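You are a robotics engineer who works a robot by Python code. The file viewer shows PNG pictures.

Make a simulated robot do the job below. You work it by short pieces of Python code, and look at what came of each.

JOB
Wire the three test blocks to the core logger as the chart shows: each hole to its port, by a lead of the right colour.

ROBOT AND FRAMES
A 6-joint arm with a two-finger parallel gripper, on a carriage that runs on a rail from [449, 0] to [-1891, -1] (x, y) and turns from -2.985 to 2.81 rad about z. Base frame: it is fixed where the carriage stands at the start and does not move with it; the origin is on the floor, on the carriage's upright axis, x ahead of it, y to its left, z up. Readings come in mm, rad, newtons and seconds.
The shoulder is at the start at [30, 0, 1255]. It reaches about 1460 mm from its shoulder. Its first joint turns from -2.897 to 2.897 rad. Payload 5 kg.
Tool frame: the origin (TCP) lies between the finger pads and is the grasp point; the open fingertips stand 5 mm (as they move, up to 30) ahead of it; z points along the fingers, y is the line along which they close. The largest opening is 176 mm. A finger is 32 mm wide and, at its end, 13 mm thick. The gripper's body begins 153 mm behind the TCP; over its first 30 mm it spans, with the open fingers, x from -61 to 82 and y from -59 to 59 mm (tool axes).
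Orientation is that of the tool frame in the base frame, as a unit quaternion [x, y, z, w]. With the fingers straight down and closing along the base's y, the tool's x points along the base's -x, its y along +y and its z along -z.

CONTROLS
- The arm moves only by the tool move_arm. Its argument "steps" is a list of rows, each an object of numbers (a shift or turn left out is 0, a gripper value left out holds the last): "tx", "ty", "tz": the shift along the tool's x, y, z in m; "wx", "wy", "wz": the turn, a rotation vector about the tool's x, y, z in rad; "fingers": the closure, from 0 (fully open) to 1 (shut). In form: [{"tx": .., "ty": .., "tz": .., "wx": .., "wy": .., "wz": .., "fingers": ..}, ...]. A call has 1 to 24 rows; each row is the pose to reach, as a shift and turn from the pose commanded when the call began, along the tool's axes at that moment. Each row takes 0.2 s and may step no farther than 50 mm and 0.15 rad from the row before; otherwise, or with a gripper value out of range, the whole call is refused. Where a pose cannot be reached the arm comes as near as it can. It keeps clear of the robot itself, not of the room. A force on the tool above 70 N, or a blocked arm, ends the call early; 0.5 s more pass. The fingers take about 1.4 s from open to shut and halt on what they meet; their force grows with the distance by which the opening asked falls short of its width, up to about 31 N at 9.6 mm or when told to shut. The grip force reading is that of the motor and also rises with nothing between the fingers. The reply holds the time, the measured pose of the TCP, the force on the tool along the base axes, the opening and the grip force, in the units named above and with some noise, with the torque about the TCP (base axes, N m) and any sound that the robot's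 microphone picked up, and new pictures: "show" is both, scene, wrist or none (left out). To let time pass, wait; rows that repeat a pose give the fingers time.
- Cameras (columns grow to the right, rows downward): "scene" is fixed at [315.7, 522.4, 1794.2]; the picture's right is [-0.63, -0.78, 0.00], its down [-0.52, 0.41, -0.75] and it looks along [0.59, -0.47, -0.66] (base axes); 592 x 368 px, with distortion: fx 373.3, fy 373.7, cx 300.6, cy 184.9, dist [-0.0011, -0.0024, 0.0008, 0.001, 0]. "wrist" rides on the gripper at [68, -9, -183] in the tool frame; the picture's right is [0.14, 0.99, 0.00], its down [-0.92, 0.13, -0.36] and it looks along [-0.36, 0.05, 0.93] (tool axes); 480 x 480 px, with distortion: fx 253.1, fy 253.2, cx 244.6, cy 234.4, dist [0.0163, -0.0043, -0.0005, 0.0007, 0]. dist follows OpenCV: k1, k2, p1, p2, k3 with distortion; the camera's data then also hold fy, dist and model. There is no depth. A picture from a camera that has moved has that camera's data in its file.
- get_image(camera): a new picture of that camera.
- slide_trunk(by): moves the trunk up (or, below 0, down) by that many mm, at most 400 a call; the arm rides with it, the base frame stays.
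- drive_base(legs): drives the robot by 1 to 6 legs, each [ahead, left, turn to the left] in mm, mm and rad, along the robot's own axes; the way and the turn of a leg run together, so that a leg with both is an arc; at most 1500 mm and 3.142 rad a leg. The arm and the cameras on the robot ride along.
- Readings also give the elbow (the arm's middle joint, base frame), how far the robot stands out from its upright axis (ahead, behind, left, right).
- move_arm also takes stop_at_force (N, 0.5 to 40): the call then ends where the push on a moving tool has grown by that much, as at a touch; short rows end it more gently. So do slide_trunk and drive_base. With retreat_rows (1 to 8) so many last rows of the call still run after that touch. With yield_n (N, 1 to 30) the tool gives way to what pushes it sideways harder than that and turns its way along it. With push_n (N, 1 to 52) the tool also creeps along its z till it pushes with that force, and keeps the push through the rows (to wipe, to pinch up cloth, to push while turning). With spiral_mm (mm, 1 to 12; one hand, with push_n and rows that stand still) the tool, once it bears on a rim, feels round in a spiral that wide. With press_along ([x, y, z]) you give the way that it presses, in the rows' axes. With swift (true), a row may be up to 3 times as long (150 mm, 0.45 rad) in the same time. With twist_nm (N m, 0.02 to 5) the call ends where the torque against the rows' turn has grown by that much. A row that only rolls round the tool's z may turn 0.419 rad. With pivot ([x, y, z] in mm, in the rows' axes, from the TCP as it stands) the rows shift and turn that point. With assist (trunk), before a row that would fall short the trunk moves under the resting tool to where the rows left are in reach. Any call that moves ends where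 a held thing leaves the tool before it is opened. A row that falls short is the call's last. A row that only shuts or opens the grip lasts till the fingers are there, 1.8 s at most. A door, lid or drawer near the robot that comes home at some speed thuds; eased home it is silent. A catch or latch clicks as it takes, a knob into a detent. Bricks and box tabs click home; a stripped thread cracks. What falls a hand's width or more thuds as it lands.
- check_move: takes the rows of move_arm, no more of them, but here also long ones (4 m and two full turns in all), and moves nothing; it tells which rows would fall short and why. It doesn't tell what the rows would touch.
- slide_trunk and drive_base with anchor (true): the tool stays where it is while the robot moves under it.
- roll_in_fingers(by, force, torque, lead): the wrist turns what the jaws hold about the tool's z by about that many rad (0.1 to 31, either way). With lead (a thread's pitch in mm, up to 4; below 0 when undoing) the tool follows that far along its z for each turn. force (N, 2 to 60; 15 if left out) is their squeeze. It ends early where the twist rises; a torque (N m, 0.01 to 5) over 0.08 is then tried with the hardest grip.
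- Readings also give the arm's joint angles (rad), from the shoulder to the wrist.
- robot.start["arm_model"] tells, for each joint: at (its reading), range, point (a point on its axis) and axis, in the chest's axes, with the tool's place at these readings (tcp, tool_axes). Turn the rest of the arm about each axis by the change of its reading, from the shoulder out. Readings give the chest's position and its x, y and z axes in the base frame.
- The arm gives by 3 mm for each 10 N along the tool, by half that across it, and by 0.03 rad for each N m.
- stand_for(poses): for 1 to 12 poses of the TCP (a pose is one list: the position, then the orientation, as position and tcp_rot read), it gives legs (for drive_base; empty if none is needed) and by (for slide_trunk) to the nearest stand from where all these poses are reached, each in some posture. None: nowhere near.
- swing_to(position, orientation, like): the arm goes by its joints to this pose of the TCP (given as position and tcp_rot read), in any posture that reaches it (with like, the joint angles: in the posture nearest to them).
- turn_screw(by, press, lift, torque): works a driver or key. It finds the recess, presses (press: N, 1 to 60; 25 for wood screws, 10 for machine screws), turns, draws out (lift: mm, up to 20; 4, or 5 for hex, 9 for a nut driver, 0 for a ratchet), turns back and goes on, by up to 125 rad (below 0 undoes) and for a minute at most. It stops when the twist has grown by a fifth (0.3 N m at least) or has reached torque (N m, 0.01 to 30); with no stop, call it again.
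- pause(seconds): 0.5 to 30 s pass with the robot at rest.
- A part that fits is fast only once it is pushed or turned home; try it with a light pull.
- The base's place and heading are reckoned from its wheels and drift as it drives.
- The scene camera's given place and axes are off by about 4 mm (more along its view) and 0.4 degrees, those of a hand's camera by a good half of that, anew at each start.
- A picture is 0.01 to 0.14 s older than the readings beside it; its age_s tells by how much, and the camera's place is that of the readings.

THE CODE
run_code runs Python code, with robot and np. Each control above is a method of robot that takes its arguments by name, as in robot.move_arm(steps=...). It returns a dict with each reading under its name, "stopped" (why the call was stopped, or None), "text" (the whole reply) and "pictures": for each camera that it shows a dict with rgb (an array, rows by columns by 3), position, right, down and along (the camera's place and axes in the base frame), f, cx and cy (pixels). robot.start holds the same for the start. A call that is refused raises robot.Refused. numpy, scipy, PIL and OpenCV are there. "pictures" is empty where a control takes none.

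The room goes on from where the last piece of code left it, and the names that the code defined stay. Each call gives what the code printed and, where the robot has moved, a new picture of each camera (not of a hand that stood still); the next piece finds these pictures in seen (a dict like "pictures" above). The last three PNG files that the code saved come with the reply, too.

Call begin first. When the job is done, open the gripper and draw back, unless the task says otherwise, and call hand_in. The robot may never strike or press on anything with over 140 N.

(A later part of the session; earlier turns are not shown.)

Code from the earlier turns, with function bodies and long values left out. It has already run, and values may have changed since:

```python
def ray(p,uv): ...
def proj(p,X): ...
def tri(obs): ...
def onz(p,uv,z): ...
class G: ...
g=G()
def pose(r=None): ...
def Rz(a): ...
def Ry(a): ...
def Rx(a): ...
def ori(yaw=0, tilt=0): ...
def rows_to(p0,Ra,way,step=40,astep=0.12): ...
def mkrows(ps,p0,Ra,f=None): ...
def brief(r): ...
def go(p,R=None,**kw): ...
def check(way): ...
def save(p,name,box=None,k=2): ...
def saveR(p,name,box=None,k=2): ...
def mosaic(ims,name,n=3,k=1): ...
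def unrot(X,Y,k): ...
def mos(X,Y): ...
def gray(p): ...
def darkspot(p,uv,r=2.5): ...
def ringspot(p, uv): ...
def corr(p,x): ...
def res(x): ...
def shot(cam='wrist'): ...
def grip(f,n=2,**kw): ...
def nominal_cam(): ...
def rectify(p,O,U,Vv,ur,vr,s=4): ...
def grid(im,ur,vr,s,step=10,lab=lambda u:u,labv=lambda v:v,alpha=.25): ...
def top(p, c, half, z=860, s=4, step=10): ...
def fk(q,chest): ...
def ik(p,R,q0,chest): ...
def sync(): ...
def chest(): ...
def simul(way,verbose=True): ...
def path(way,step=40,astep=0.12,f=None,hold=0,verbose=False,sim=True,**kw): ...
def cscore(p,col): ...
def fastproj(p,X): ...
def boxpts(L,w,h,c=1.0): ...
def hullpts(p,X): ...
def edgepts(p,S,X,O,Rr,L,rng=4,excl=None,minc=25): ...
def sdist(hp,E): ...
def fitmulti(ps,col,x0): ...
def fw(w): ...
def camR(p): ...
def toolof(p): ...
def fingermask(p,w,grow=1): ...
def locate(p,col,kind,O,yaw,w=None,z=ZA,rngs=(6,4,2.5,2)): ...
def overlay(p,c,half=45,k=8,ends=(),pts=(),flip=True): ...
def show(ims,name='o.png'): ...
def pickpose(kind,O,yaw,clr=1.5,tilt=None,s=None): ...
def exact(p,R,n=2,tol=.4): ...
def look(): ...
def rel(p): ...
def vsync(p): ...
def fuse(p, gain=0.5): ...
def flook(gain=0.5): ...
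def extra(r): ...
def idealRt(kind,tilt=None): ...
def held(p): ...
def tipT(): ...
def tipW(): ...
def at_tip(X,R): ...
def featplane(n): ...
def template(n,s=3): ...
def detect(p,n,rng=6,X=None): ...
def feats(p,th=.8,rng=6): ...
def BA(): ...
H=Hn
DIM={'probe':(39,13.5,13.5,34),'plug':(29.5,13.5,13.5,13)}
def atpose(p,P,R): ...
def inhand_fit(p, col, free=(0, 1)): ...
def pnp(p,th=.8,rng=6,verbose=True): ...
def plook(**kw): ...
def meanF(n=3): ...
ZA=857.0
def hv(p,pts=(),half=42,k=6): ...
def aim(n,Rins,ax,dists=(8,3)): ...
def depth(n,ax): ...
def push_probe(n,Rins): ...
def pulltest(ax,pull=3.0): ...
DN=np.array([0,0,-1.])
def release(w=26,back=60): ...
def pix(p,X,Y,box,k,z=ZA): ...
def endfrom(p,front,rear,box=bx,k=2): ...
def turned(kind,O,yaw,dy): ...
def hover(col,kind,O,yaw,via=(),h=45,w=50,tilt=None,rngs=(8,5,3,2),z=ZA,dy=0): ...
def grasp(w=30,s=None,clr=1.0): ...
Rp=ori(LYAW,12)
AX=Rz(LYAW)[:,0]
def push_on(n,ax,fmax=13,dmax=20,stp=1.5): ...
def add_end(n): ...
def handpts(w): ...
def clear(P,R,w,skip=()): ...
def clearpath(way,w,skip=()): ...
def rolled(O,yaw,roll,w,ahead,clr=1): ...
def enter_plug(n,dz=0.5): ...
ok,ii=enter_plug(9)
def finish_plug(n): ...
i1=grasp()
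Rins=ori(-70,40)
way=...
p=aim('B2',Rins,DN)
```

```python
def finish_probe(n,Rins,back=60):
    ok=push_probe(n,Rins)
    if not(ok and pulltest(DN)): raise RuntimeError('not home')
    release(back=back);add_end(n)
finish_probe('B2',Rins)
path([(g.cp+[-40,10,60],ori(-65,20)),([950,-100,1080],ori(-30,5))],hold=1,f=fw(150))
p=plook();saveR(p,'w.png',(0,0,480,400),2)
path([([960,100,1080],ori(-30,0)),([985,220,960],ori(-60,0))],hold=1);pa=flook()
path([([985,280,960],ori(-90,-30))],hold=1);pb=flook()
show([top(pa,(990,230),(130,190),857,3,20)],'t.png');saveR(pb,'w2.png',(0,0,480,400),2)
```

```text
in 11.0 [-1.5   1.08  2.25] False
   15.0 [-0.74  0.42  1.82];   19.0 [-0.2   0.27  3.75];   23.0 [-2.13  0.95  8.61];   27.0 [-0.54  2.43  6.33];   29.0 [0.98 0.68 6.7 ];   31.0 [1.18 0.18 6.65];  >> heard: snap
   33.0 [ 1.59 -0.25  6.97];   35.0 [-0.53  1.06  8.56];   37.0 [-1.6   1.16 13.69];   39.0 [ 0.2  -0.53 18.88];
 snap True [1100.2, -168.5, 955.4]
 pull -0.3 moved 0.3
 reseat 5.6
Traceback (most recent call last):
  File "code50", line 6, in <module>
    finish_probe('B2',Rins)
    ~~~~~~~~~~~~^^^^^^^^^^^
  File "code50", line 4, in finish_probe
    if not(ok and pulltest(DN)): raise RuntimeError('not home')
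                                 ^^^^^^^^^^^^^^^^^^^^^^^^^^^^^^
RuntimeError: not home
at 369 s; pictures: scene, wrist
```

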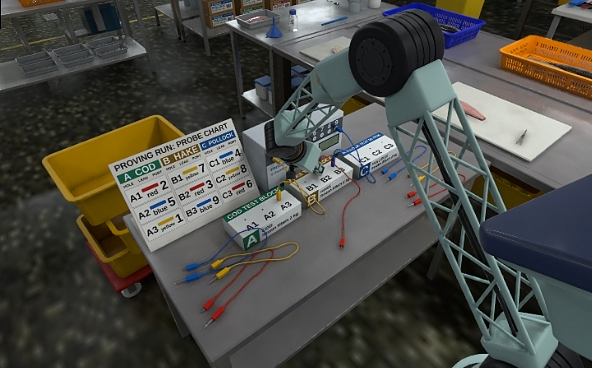

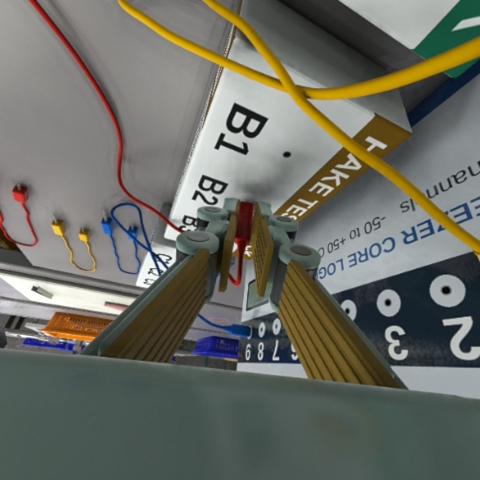

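```python
def pulltest(ax,pull=3.0):
    f=-g.Fm@ax;p0=np.array(g.last['position'])
    go(g.cp-ax*(f*.3),sim=False);Fm=meanF()-g.F0
    for i in range(9):
        if Fm@ax>pull-.7:break
        go(g.cp-ax*.6,sim=False);Fm=meanF()-g.F0
    mv=(np.array(g.last['position'])-p0)@-ax
    print(' pull',round(Fm@ax,1),'moved',round(mv,1))
    ok=Fm@ax>pull-.7 and mv<2.5
    go(g.cp+ax*(Fm@ax*.3+3.2),sim=False);Fm=meanF()-g.F0;print(' reseat',round(-Fm@ax,1))
    go(g.cp-ax*(-Fm@ax*.3-.3),sim=False)
    return ok
g.Fm=meanF()-g.F0;print(g.Fm)
assert pulltest(DN)
release();add_end('B2')
path([(g.cp+[-40,10,60],ori(-65,20)),([950,-100,1080],ori(-30,5))],hold=1,f=fw(150))
p=plook();saveR(p,'w.png',(0,0,480,400),2)
path([([960,100,1080],ori(-30,0)),([975,250,980],ori(-60,0))],hold=1);pa=flook()
path([([975,290,980],ori(-90,-30))],hold=1);pb=flook()
show([top(pa,(990,230),(130,190),857,3,20)],'t.png');saveR(pb,'w2.png',(0,0,480,400),2)
```

```text
[-1.53 -2.34  3.  ]
 pull 2.6 moved -0.5
 reseat 5.9
 released t=378.1 p=[1085.1, -131.3, 1000.7] F=[-0.2, 0.1, 0.0] T=[0.0, -0.02, -0.03] w=25.9 gf=0.1 stop=None
pnp ['A1', 'A2', 'B1', 'C2', 2, 3, 4, 5] [ 0.16  0.41  0.12 -1.01  3.07  2.65] res 0.05
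at 386 s; pictures: scene, wrist, w.png, t.png, w2.png
```

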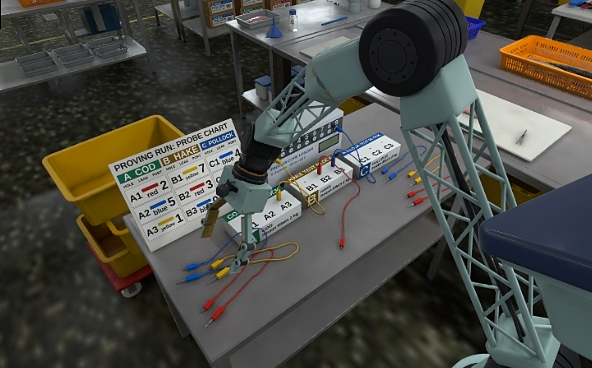

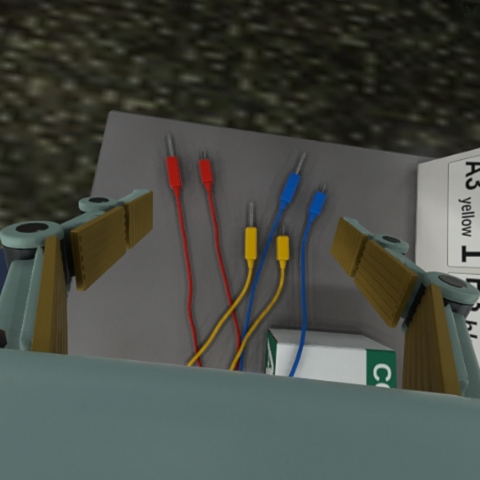

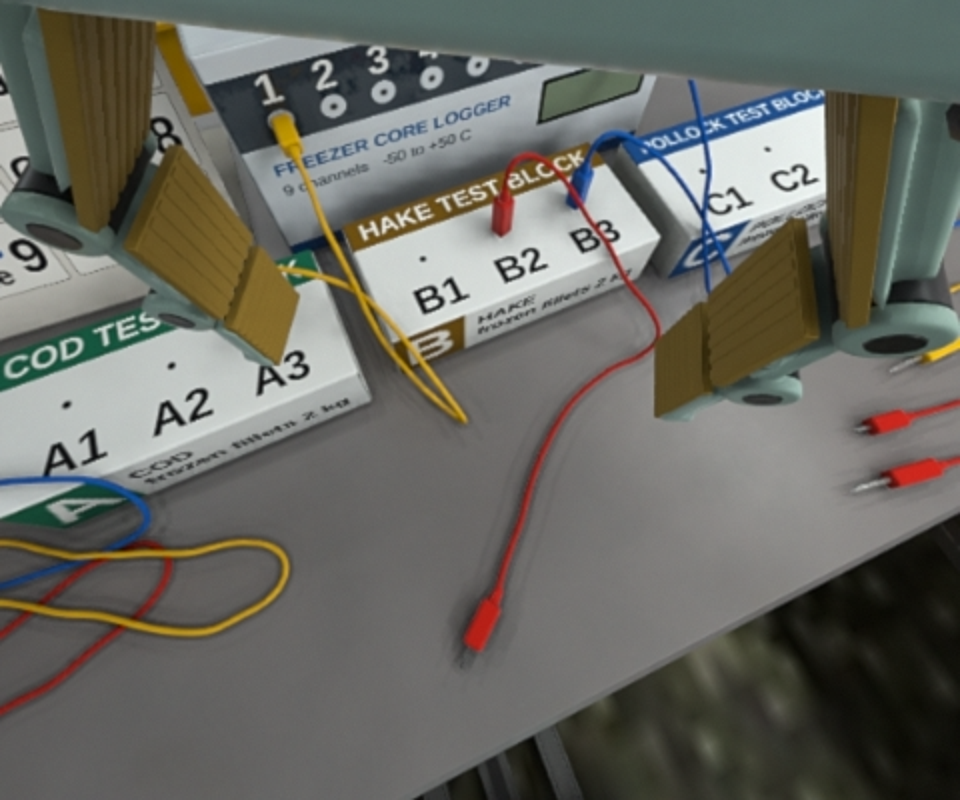

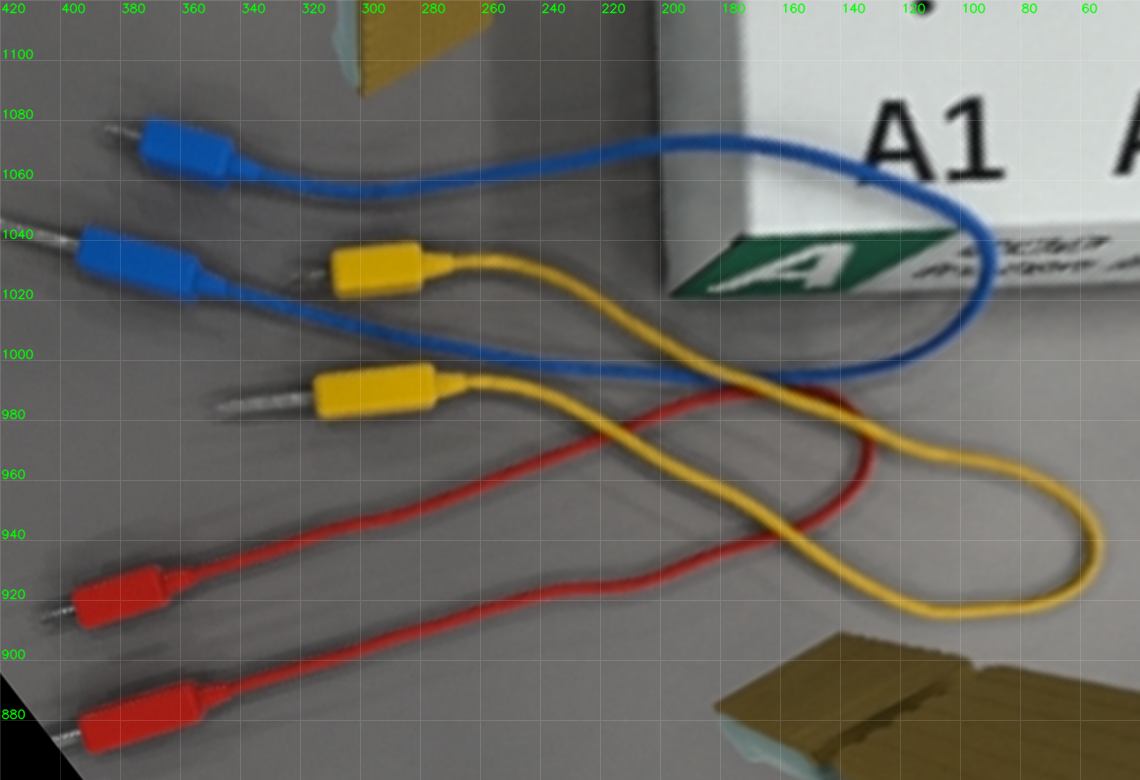

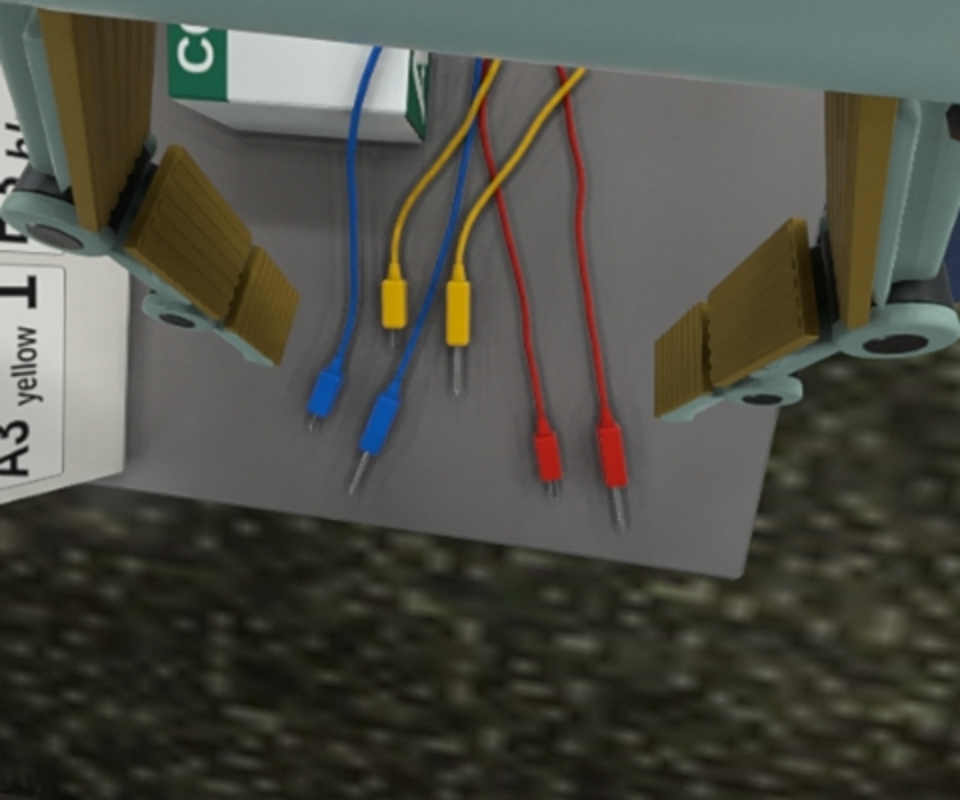

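```python
def grasp(w=30,s=None,clr=1.0,touch=True):
    t=g.t;col,kind,O,yaw,tilt,dy=t['col'],t['kind'],t['O'],t['yaw'],t['tilt'],t['dy']
    P,R=pickpose(kind,*turned(kind,O,yaw,dy),tilt=tilt,s=s)
    go(P+[0,0,18],R,f=fw(w),step=15,hold=2)
    p=flook();O,yaw,q=locate(p,col,kind,O,yaw,w,rngs=(4,2.5,2),z=O[2]);print('near',O,round(yaw,1),q)
    P,R=pickpose(kind,*turned(kind,O,yaw,dy),clr=0,tilt=tilt,s=s)
    if touch:
        go(P+[0,0,6],R,step=8)
        r=path([(P+[0,0,-3],R)],step=2,stop_at_force=3,sim=False);dz=g.cp[2]-P[2];print('touch',r['halt'],round(dz,1))
        if dz>3: raise RuntimeError('early touch')
        g.cp=P-[0,0,(.3 if r['halt'] else 3)];g.cR=R
        go(g.cp+[0,0,clr],sim=False)
    else:
        r=path([(P+[0,0,clr],R)],step=2,stop_at_force=3,sim=False);print('touch',r['halt'],round(g.cp[2]-P[2],1))
        if r['halt']: go(g.cp+[0,0,1],sim=False)
    p0=flook(0 if touch else .3);O,yaw,q=locate(p0,col,kind,O,yaw,w,rngs=(3,2,2),z=O[2]);O,yaw=turned(kind,O,yaw,dy)
    g.kind=kind;g.col=col;g.Rt=idealRt(kind,tilt);g.Ot=g.cR.T@(O-g.cp);print('Ot',g.Ot,round(yaw,1),q);g.Ot[1]=g.yoff
    r=grip(1.0);p=flook(0);print(brief(g.last),inhand_fit(p,col))
    if not 11<g.last['gripper_width']<15.5: raise RuntimeError('bad width')
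    return overlay(p,proj(p,held(p)[1]),42,6,[held(p)])
way=[([985,280,1010],ori(-30,0)),([1000,290,990],ori(60,0))]
P,R=pickpose('plug',np.array([1029,308,ZA]),95,tilt=0,s=32)
print(clearpath(way+[(P+[0,0,45],R)],60),clear(P,R,26))
grip(fw(50))
i1=hover('yellow','plug',(1029,308),95,via=way,tilt=0);show([i1])
```

```text
(('A', np.float64(71.4)), np.float64(47.0)) ('A', np.float64(78.7), np.float64(2.0))
hover [1027.27  307.54  857.  ] 96.4 (np.float64(0.3), 58)
at 395 s; pictures: scene, wrist, o.png
```

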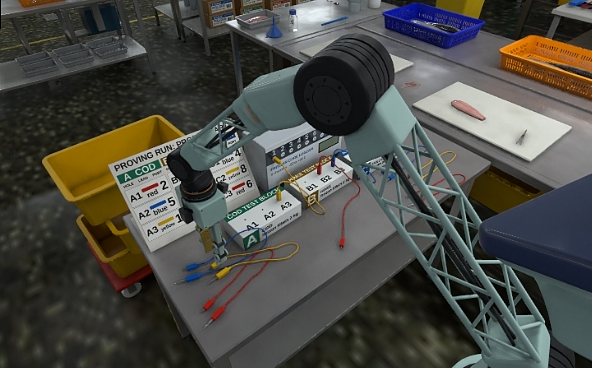

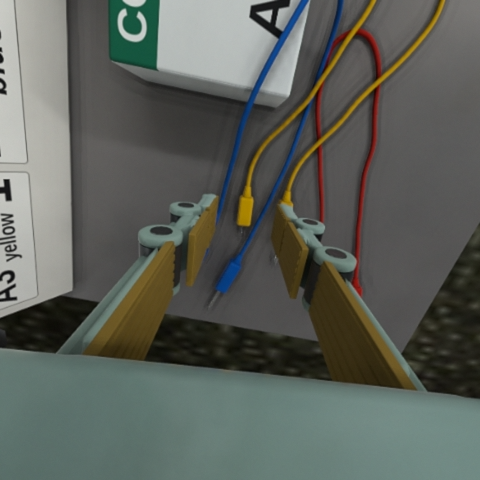

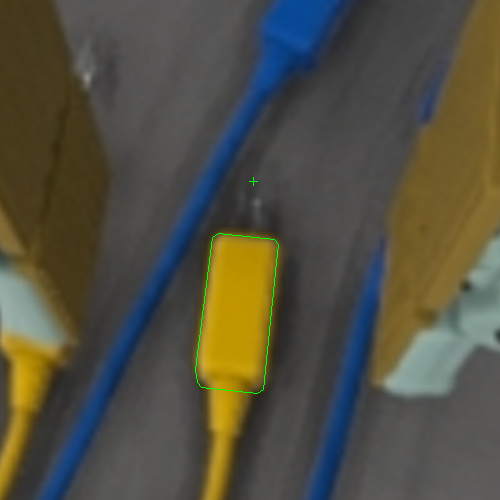

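```python
i1=grasp(w=22,s=38,clr=6.5,touch=False)
zg=g.cp[2]
go(g.cp+[0,0,55],step=15);p1=flook()
path([([960,220,zg+70],ori(100,0)),([875,110,zg+60],ori(110,0)),([860,110,zg+15],ori(110,0))],step=20,hold=1)
p=flook();print(brief(g.last));show([i1,hv(p1)])
```

```text
near [1026.52  307.5   857.  ] 96.8 (np.float64(0.29), 64)
touch False 6.5
Ot [-21.29   1.15  28.31] 96.7 (np.float64(0.32), 70)
t=399.7 p=[1031.6, 286.3, 885.5] F=[0.4, 0.1, -0.7] T=[0.01, 0.0, 0.0] w=14.0 gf=30.7 stop=None (array([0.24, 0.15]), array([-21.53,   0.95,  28.31]), np.float64(0.44), 67)
t=405.0 p=[860.4, 109.4, 901.5] F=[1.1, -0.4, -0.7] T=[-0.02, 0.0, 0.0] w=14.0 gf=30.5 stop=None
at 405 s; pictures: scene, wrist, o.png
```

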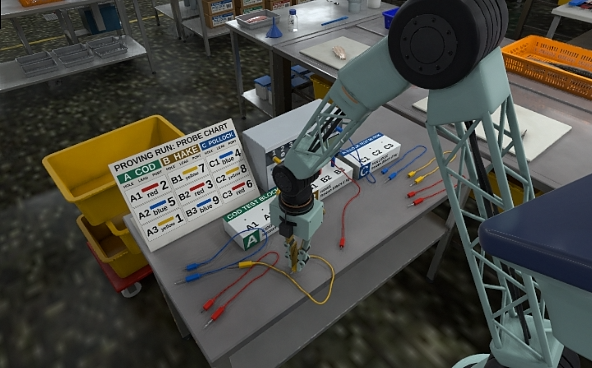

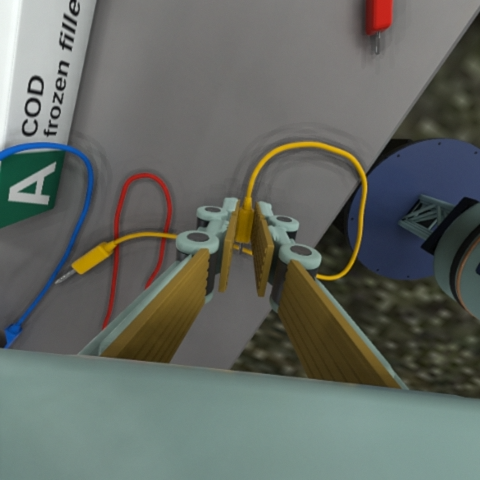

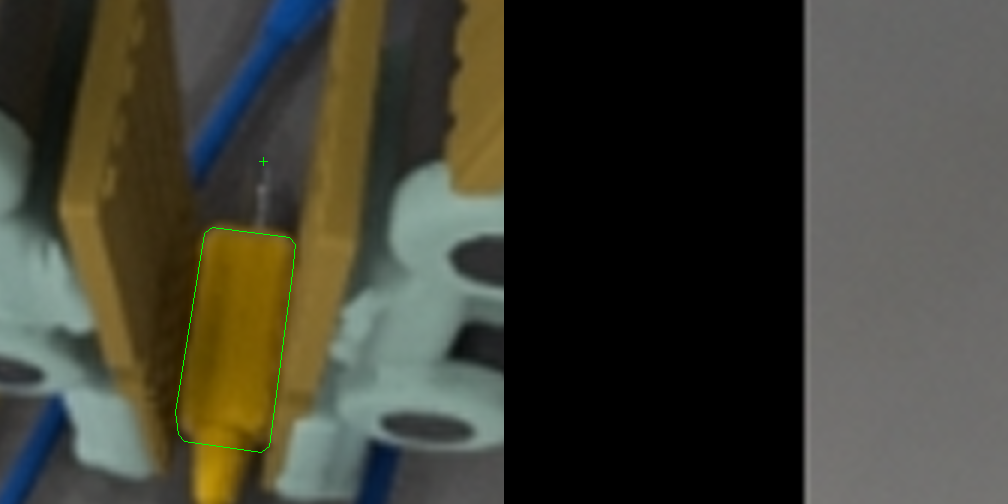

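```python
go([895,65,zg+15],ori(110,0),step=15)
go([895,65,zg-2],step=3,stop_at_force=3);grip(fw(30));go(g.cp+[0,0,70],step=20)
path([([920,150,1000],ori(0,0)),([940,200,1000],ori(-90,-10))],f=fw(120),hold=1);p=flook()
show([top(p,(920,200),(150,200),857,2.5,20)],'t.png')
```

```text
>> stopped in row 6: the force on the tool changed by as much as was asked; the commanded pose now lies on the row's line, as far along as the tool got
at 418 s; pictures: scene, wrist, t.png
```

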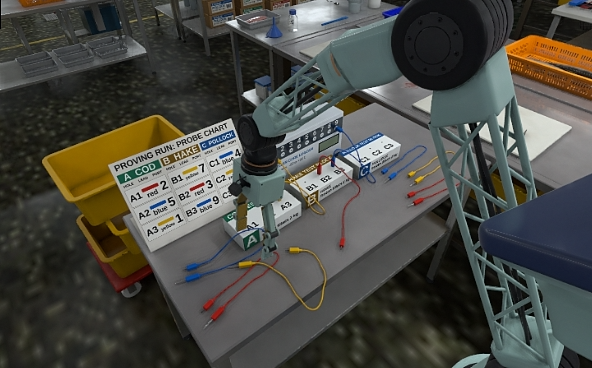

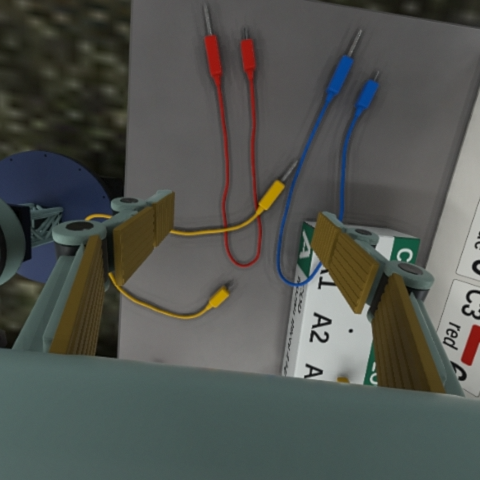

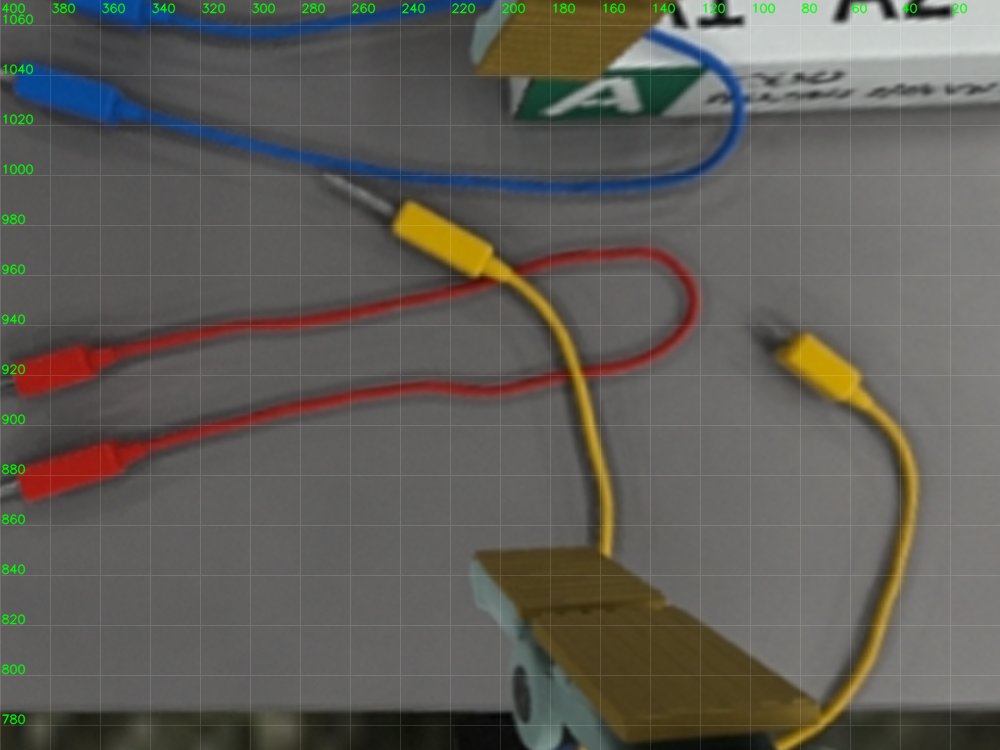

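```python
P,R=pickpose('probe',np.array([984,240,ZA]),58)
print(clear(P,R,24),clear(P+[0,0,45],R,50))
i1=hover('yellow','probe',(984,240),58,w=44)
i2=grasp(w=24,clr=5,touch=False)
go(g.cp+[0,0,60],step=15);p=flook();show([i1,i2,hv(p)])
```

```text
('A', np.float64(19.9), np.float64(2.0)) ('A', np.float64(18.2), np.float64(47.0))
hover [982.95 239.01 857.  ] 60.8 (np.float64(0.2), 73)
near [981.44 239.29 857.  ] 61.0 (np.float64(0.22), 80)
touch False 5.0
Ot [ 1.82  1.38 47.16] 61.2 (np.float64(0.18), 85)
t=425.6 p=[963.6, 206.3, 886.7] F=[0.0, -0.8, -0.9] T=[0.0, 0.05, 0.01] w=13.9 gf=30.1 stop=None (array([0.19, 0.15]), array([ 1.94,  0.95, 47.3 ]), np.float64(0.43), 63)
at 427 s; pictures: scene, wrist, o.png
```

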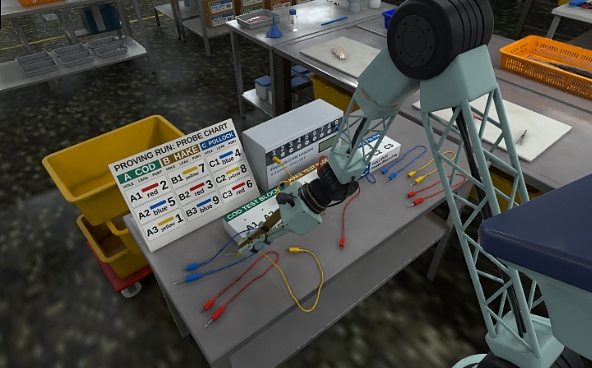

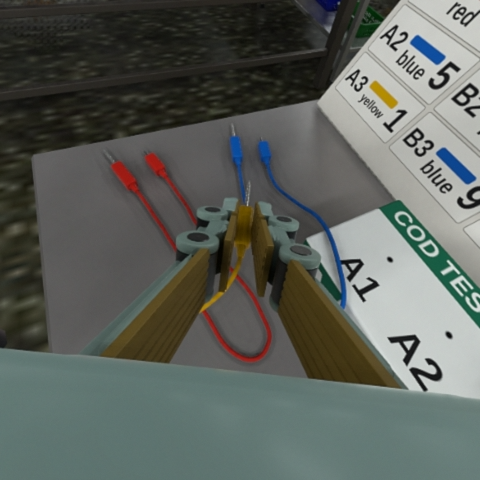

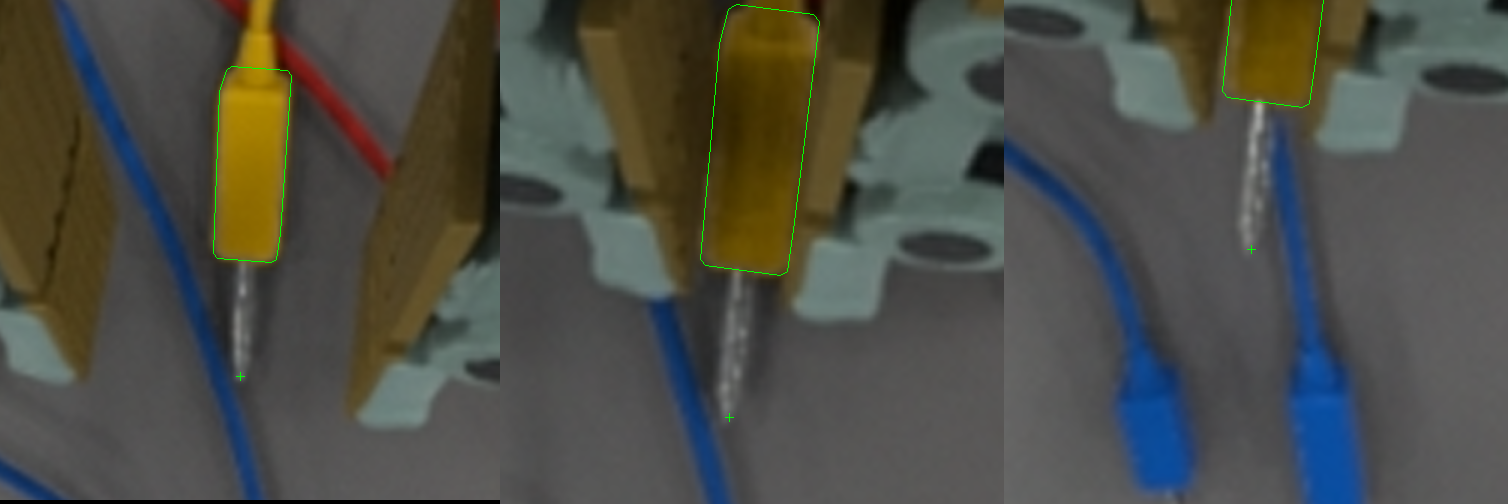

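```python
Rins=ori(-58,40)
way=[at_tip([920,130,990],ori(-105,-15)),at_tip([890,-20,1000],ori(-85,25)),at_tip([930,-130,985],ori(-70,40)),at_tip([1020,-150,965],Rins),at_tip(H['B1']+[-25,-12,35],Rins),at_tip(H['B1']+[0,0,22],Rins)]
print(clearpath(way,14),clear(*at_tip(H['B1']+[0,0,-35],Rins),26));simul(way+[at_tip(H['B1']+[0,0,-35],Rins)])
path(way,step=20,astep=.1,hold=1)
p=plook();print(brief(g.last));show([hv(p,[H['B1']],50,7)])
s_=shot('scene');save(s_,'s.png',(220,110,420,320),4)
```

```text
(('e1', np.float64(39.7)), np.float64(71.4)) ('B', np.float64(4.5), np.float64(69.5))
sim ok min [-0.21  0.28  0.    1.91 -1.22  0.63  0.63] max [0.03 0.59 0.   2.25 1.52 0.97 2.17] 2.0368891758456206e-15
pnp ['B1', 'C1', 2, 6, 7, 8] [-0.76 -0.29 -0.46 -2.34 -2.24 -0.5 ] res 0.12
t=435.2 p=[1089.6, -98.2, 1009.9] F=[0.2, 0.1, 0.9] T=[0.02, -0.01, -0.01] w=13.9 gf=30.3 stop=None
at 435 s; pictures: scene, wrist, o.png, s.png
```

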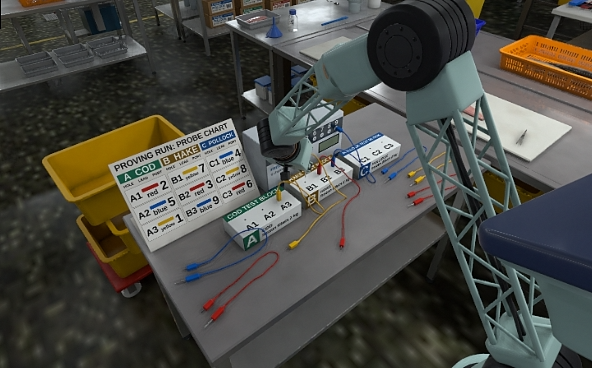

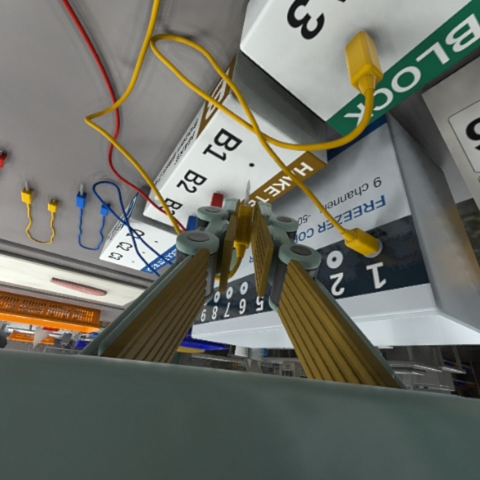

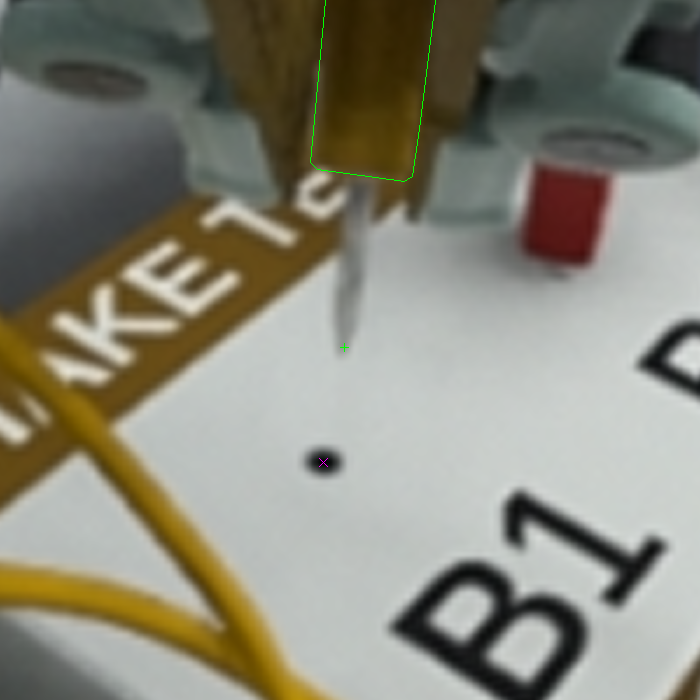

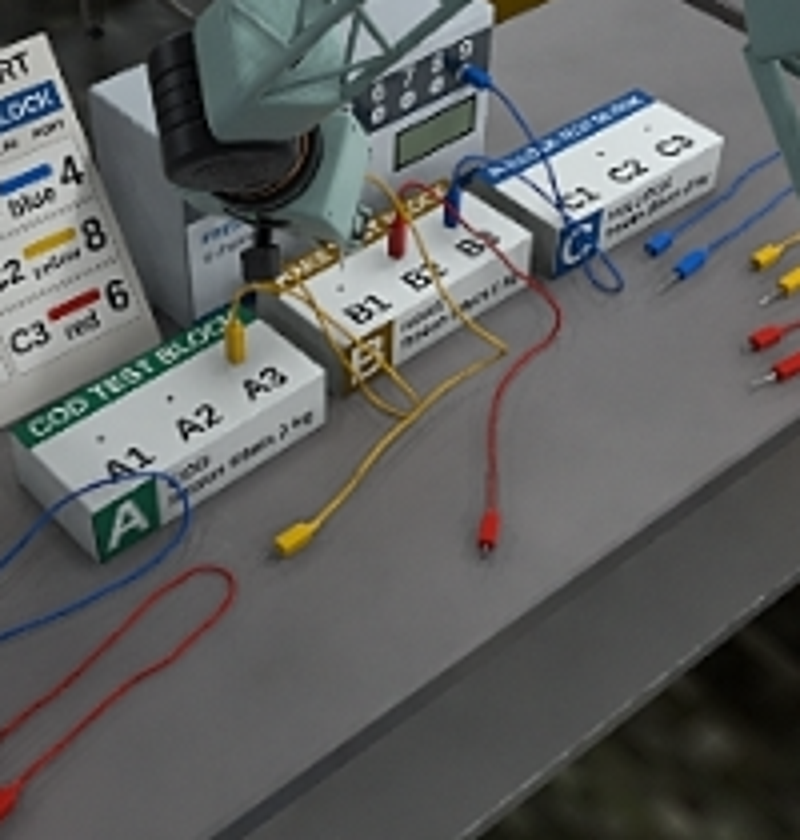

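```python
p=aim('B1',Rins,DN);i1=hv(p,[H['B1']],30,8);show([i1])
finish_probe('B1',Rins)
path([(g.cp+[-40,10,50],ori(-55,20)),([950,-100,1060],ori(-10,10))],hold=1,f=fw(150))
p=plook();saveR(p,'w.png',(0,0,480,400),2)
```

```text
pnp ['B1', 'C1', 2, 6, 7, 8] [-0.34 -0.37  0.27  1.54  3.55 -0.1 ] res 0.14
 aim 8 [0.52 0.96 6.92]
pnp ['B1', 'C1', 2, 6, 7, 8] [-0.16 -0.44 -0.28 -2.41 -1.73 -0.13] res 0.13
 aim 3 [-0.42  0.03  3.73]
 in 11.0 [0.88 0.31 0.56] False
   15.0 [0.59 0.63 1.85];   19.0 [1.1  0.74 3.34];   23.0 [ 0.09 -0.31  8.2 ];   27.0 [ 0.49 -0.51  6.6 ];   29.0 [-1.19  0.81  6.65];   31.0 [ 0.19 -0.17  6.56];   33.0 [ 0.58 -0.45  6.87];  >> heard: snap
   35.0 [ 0.33 -0.56  6.73];   37.0 [-0.23 -0.52 10.34];   39.0 [ 0.96 -0.14 14.19];
 snap True [1090.3, -98.4, 952.2]
 pull 2.9 moved 0.5
 reseat 6.4
 released t=464.7 p=[1071.5, -64.2, 998.4] F=[-0.3, 0.4, 0.0] T=[-0.02, 0.02, -0.03] w=25.7 gf=0.1 stop=None
pnp ['A1', 2, 3, 4, 5, 6, 7, 8] [-0.12  0.2  -0.23 -1.18 -0.59  0.11] res 0.16
at 467 s; pictures: scene, wrist, o.png, w.png
```

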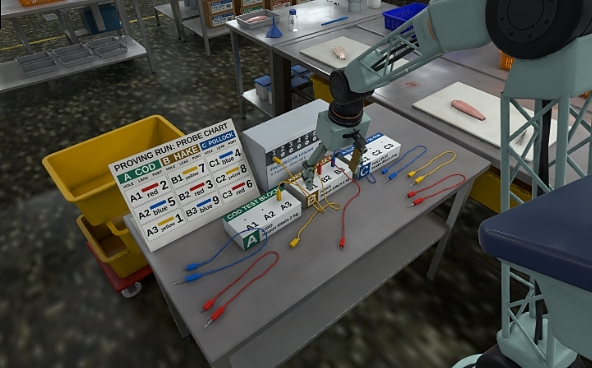

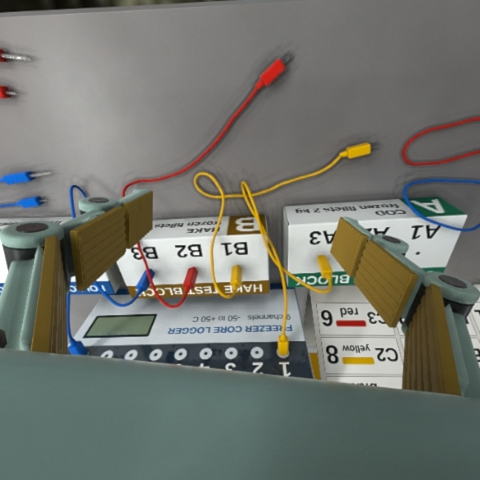

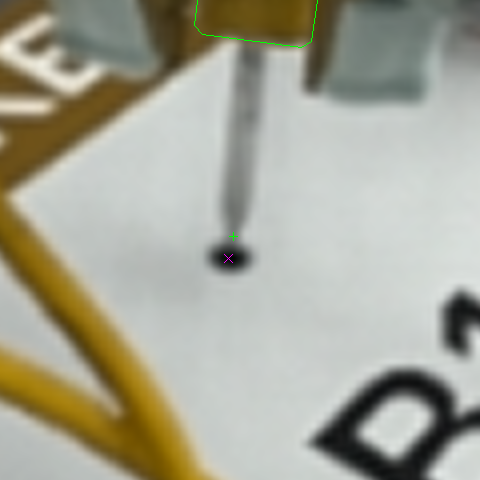

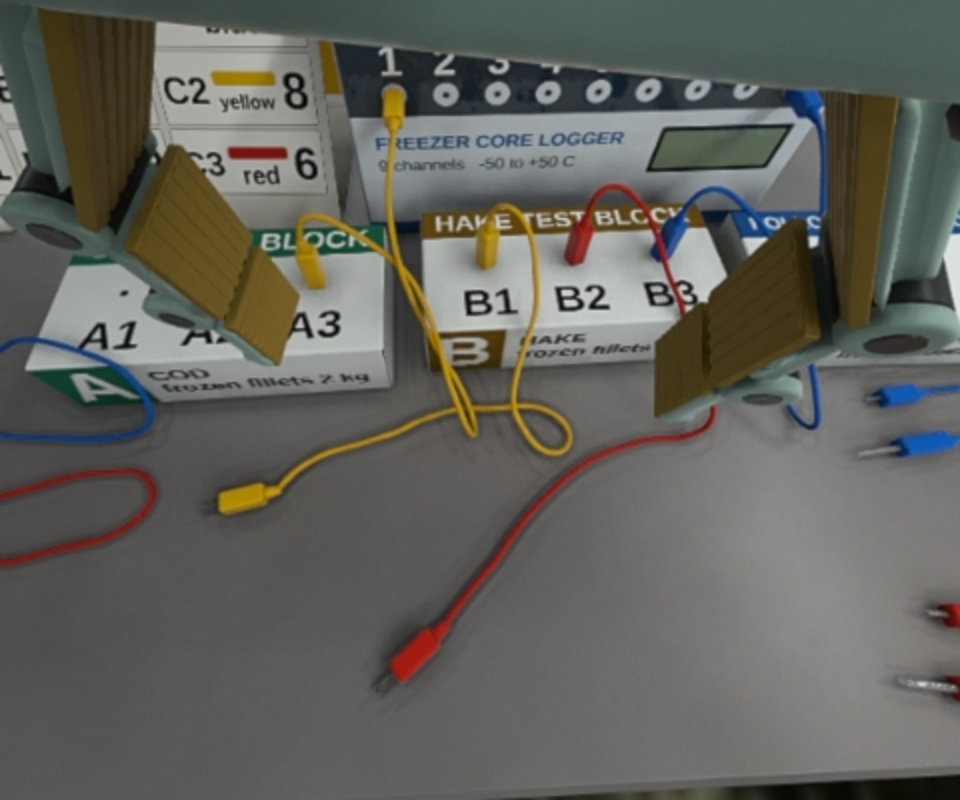

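```python
pB=p
O,yaw=endfrom(p,(398,677),(434,636));O,yaw,q=locate(p,'red','plug',O,yaw);print(O,yaw,q)
Oy,yy=endfrom(p,(220,503),(265,494));Oy,yy,q=locate(p,'yellow','plug',Oy,yy);print(Oy,yy,q)
i1=hover('red','plug',O,yaw,via=[([880,-80,1020],ori(70,5))]);i2=grasp()
go(g.cp+[0,0,60],step=20)
def toport(n,pre,zc=1050):
    way=list(pre)+[at_tip(H[n]-AX*75+[0,0,zc-1000],Rp),at_tip(H[n]-AX*40+[0,0,18],Rp),at_tip(H[n]-AX*22+[0,0,1],Rp)]
    print('clear',clearpath(way,14));path(way,step=20,hold=1)
    p=plook();print(brief(g.last),tipW()-H[n]);return hv(p,[H[n]],36,7)
i3=toport(3,[([880,-130,1010],ori(80,12)),at_tip([950,-200,1040],ori(30,12)),at_tip([1030,-190,1055],Rp)])
show([i1,i2,i3])
```

```text
[839.49 -56.04 857.  ] 128.21112304478567 (np.float64(0.1), 54)
[943.38  68.95 857.  ] 100.41226282898693 (np.float64(0.26), 49)
hover [839.88 -57.22 857.  ] 128.4 (np.float64(0.3), 58)
near [838.62 -56.48 857.  ] 128.5 (np.float64(0.32), 63)
  >> stopped in row 5: the force on the tool changed by as much as was asked; the commanded pose now lies on the row's line, as far along as the tool got
touch True 1.2
Ot [-18.65  -1.32  29.44] 128.5 (np.float64(0.3), 69)
t=478.2 p=[853.8, -77.1, 882.3] F=[0.6, 0.1, -0.4] T=[0.0, 0.0, 0.03] w=13.9 gf=30.8 stop=None (array([-0.07, -0.03]), array([-18.59,   0.77,  29.42]), np.float64(0.39), 57)
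clear (('eB1', np.float64(32.1)), np.float64(65.7))
pnp ['A2', 3, 5, 6, 7, 8] [-0.38 -0.38 -1.44  1.94 -1.81 -3.02] res 0.16
t=486.8 p=[1134.7, -134.2, 1026.4] F=[-0.9, 0.1, -0.3] T=[0.01, 0.02, 0.01] w=13.9 gf=30.4 stop=None [-24.24  -1.47   1.98]
at 487 s; pictures: scene, wrist, o.png
```

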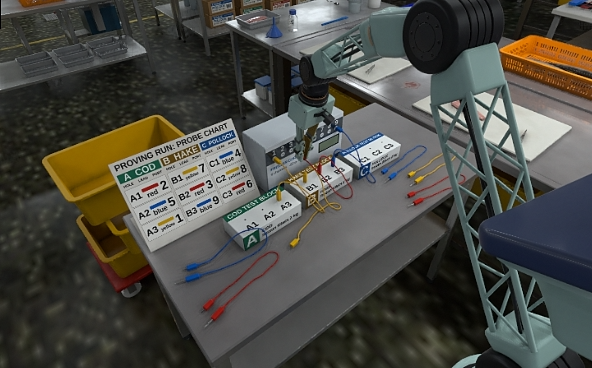

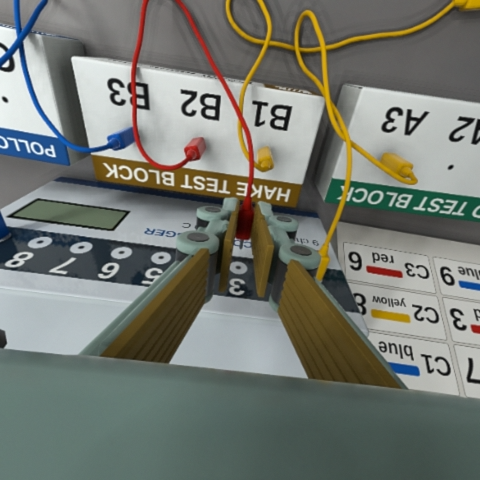

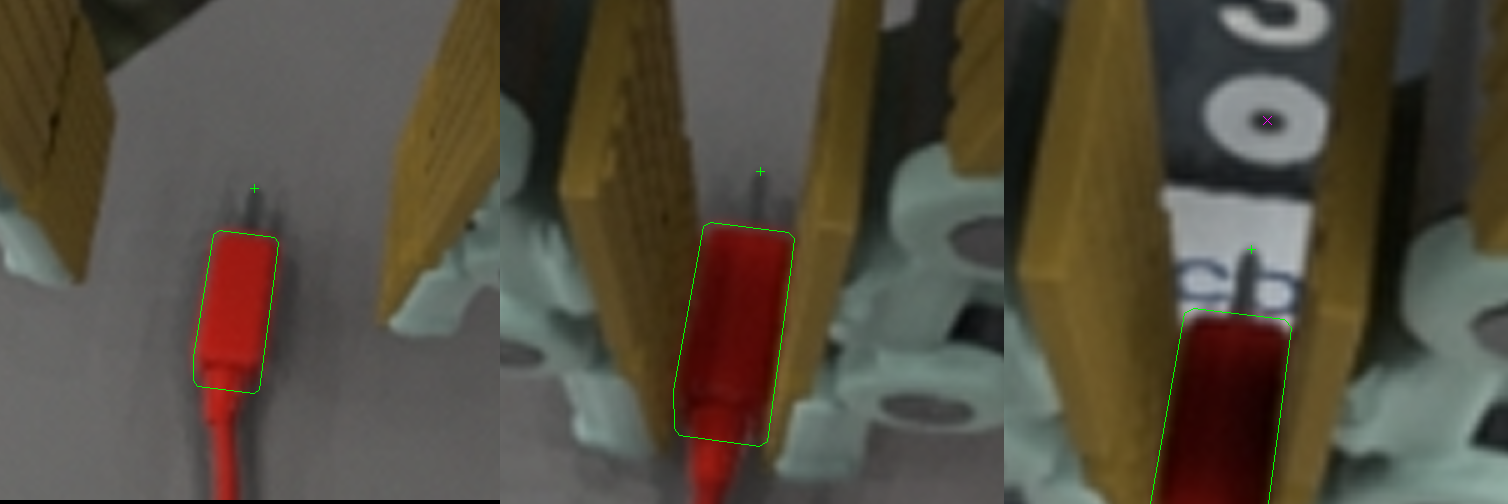

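```python
ok,ii=enter_plug(3,.8);show(ii);assert ok
finish_plug(3)
path([([1040,-100,1110],ori(0,12)),([950,-60,1060],ori(0,10))],hold=1,f=fw(130))
p=plook();saveR(p,'w.png',(0,0,480,400),2)
Oy,yy,q=locate(p,'yellow','plug',Oy,yy);print(Oy,yy,q)
```

```text
aim 10 [-9.38 -0.69  1.56]
 aim 4 [-3.43 -0.43  0.14]
   -1.0 [-0.28 -0.18 -0.33];   0.5 [-1.97 -0.14  0.91];   2.0 [-4.08 -0.35  0.95];   3.5 [-2.77 -0.46  2.65];   5.0 [-3.39 -0.6   2.25];   6.5 [-2.18 -0.47  2.41];   8.0 [-3.88 -0.7   2.6 ];
 seen [6.28 0.5  1.67]
   9.5 [-6.36  0.9   1.96];   11.0 [-7.15 -0.49  0.05];   12.5 [-8.91  0.49 -0.23];   14.0 [-6.49  0.03  0.44];  >> heard: snap
   15.5 [-6.95  0.87  0.08];   17.0 [-10.45   1.25   2.72];   18.5 [-15.74   0.78   0.65];
 snap True [1173.3, -133.2, 1026.1]
 pull 3.1 moved 1.2
 reseat 7.6
 released t=516.7 p=[1164.5, -132.2, 1081.7] F=[-0.1, -1.1, 0.2] T=[0.04, 0.0, 0.02] w=22.9 gf=0.0 stop=None
pnp ['A2', 2, 4, 5, 6] [-0.22  0.16  0.12 -0.57  0.04  2.82] res 0.16
[943.48  68.61 857.  ] 101.54193978859338 (np.float64(0.31), 43)
at 519 s; pictures: scene, wrist, o.png, w.png
```

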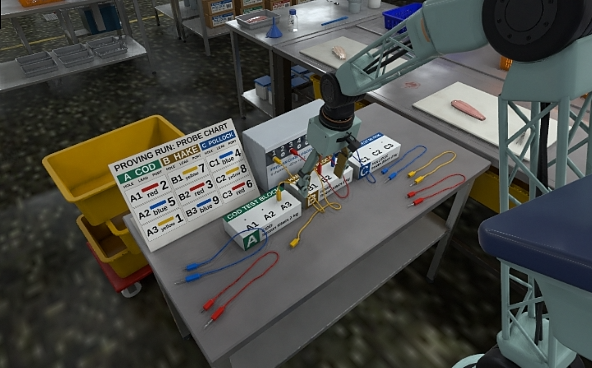

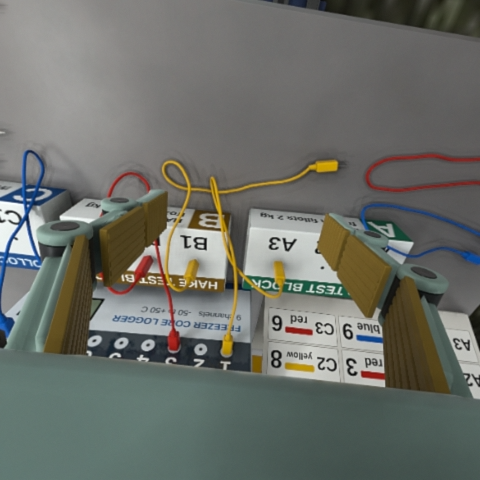

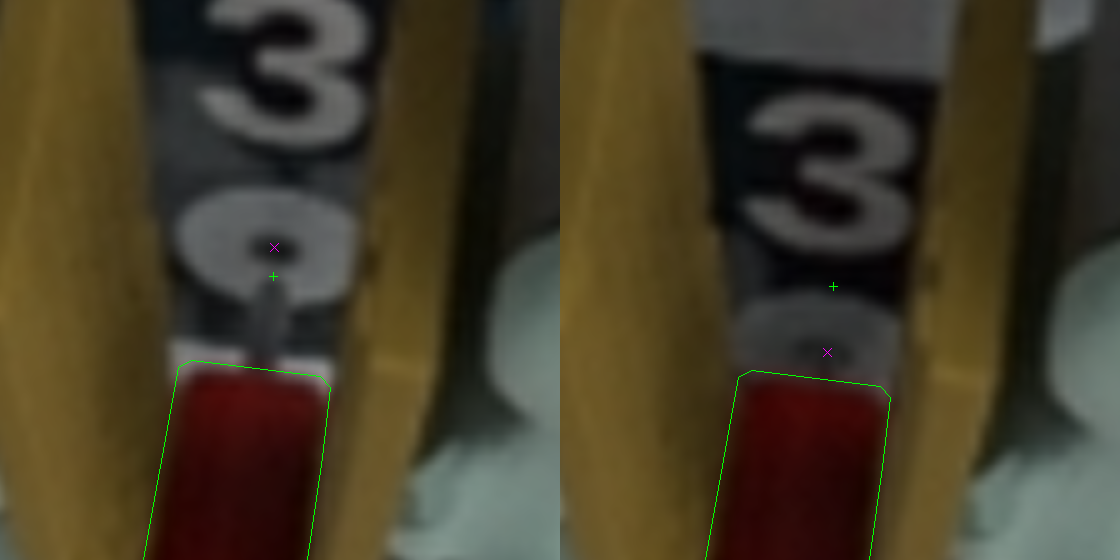

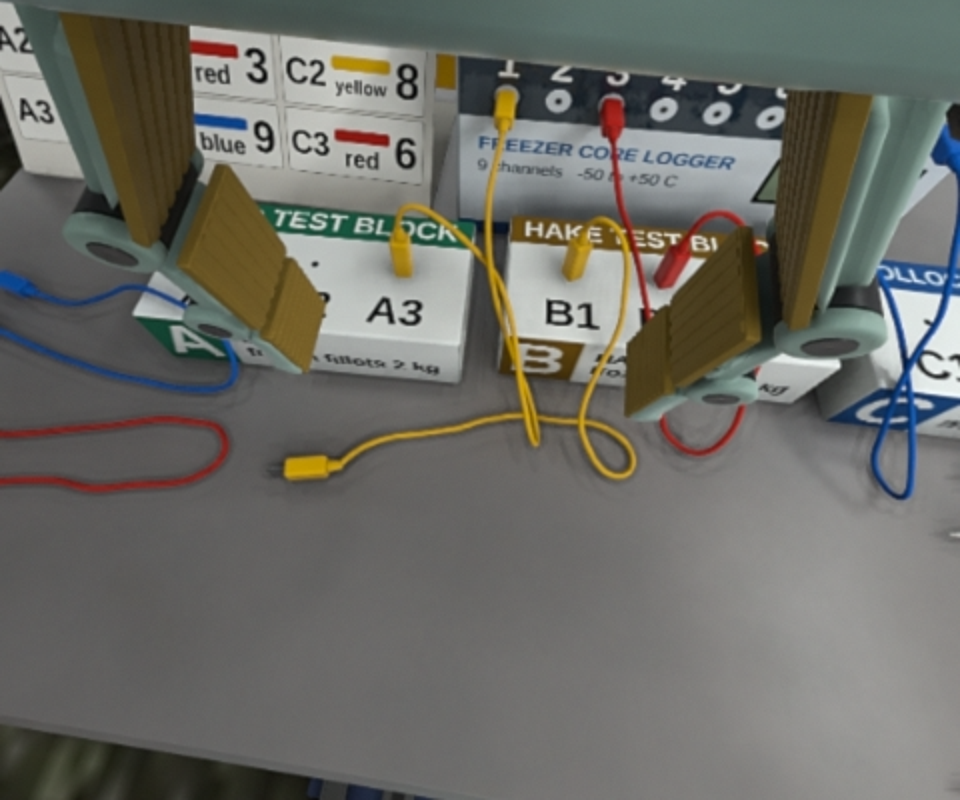

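```python
i1=hover('yellow','plug',Oy,yy,via=[([930,30,1020],ori(70,5))]);i2=grasp()
z0=g.cp[2]
path([(g.cp+[0,0,12],g.cR),([860,-40,z0+12],ori(115,12)),([835,-150,z0+12],ori(125,12))],step=20,hold=1)
p=flook();saveR(p,'w.png',(0,0,480,400),2);show([i1,i2])
```

```text
hover [941.24  67.69 857.  ] 103.8 (np.float64(0.23), 57)
near [941.92  67.98 857.  ] 104.0 (np.float64(0.34), 65)
  >> stopped in row 5: the force on the tool changed by as much as was asked; the commanded pose now lies on the row's line, as far along as the tool got
touch True 1.2
Ot [-18.42   0.69  29.39] 104.3 (np.float64(0.42), 72)
t=529.1 p=[947.5, 44.9, 882.1] F=[0.1, 0.4, 1.2] T=[0.02, 0.01, -0.01] w=14.0 gf=30.0 stop=None (array([0.23, 0.01]), array([-18.64,   0.81,  29.43]), np.float64(0.38), 63)
at 533 s; pictures: scene, wrist, w.png, o.png
```

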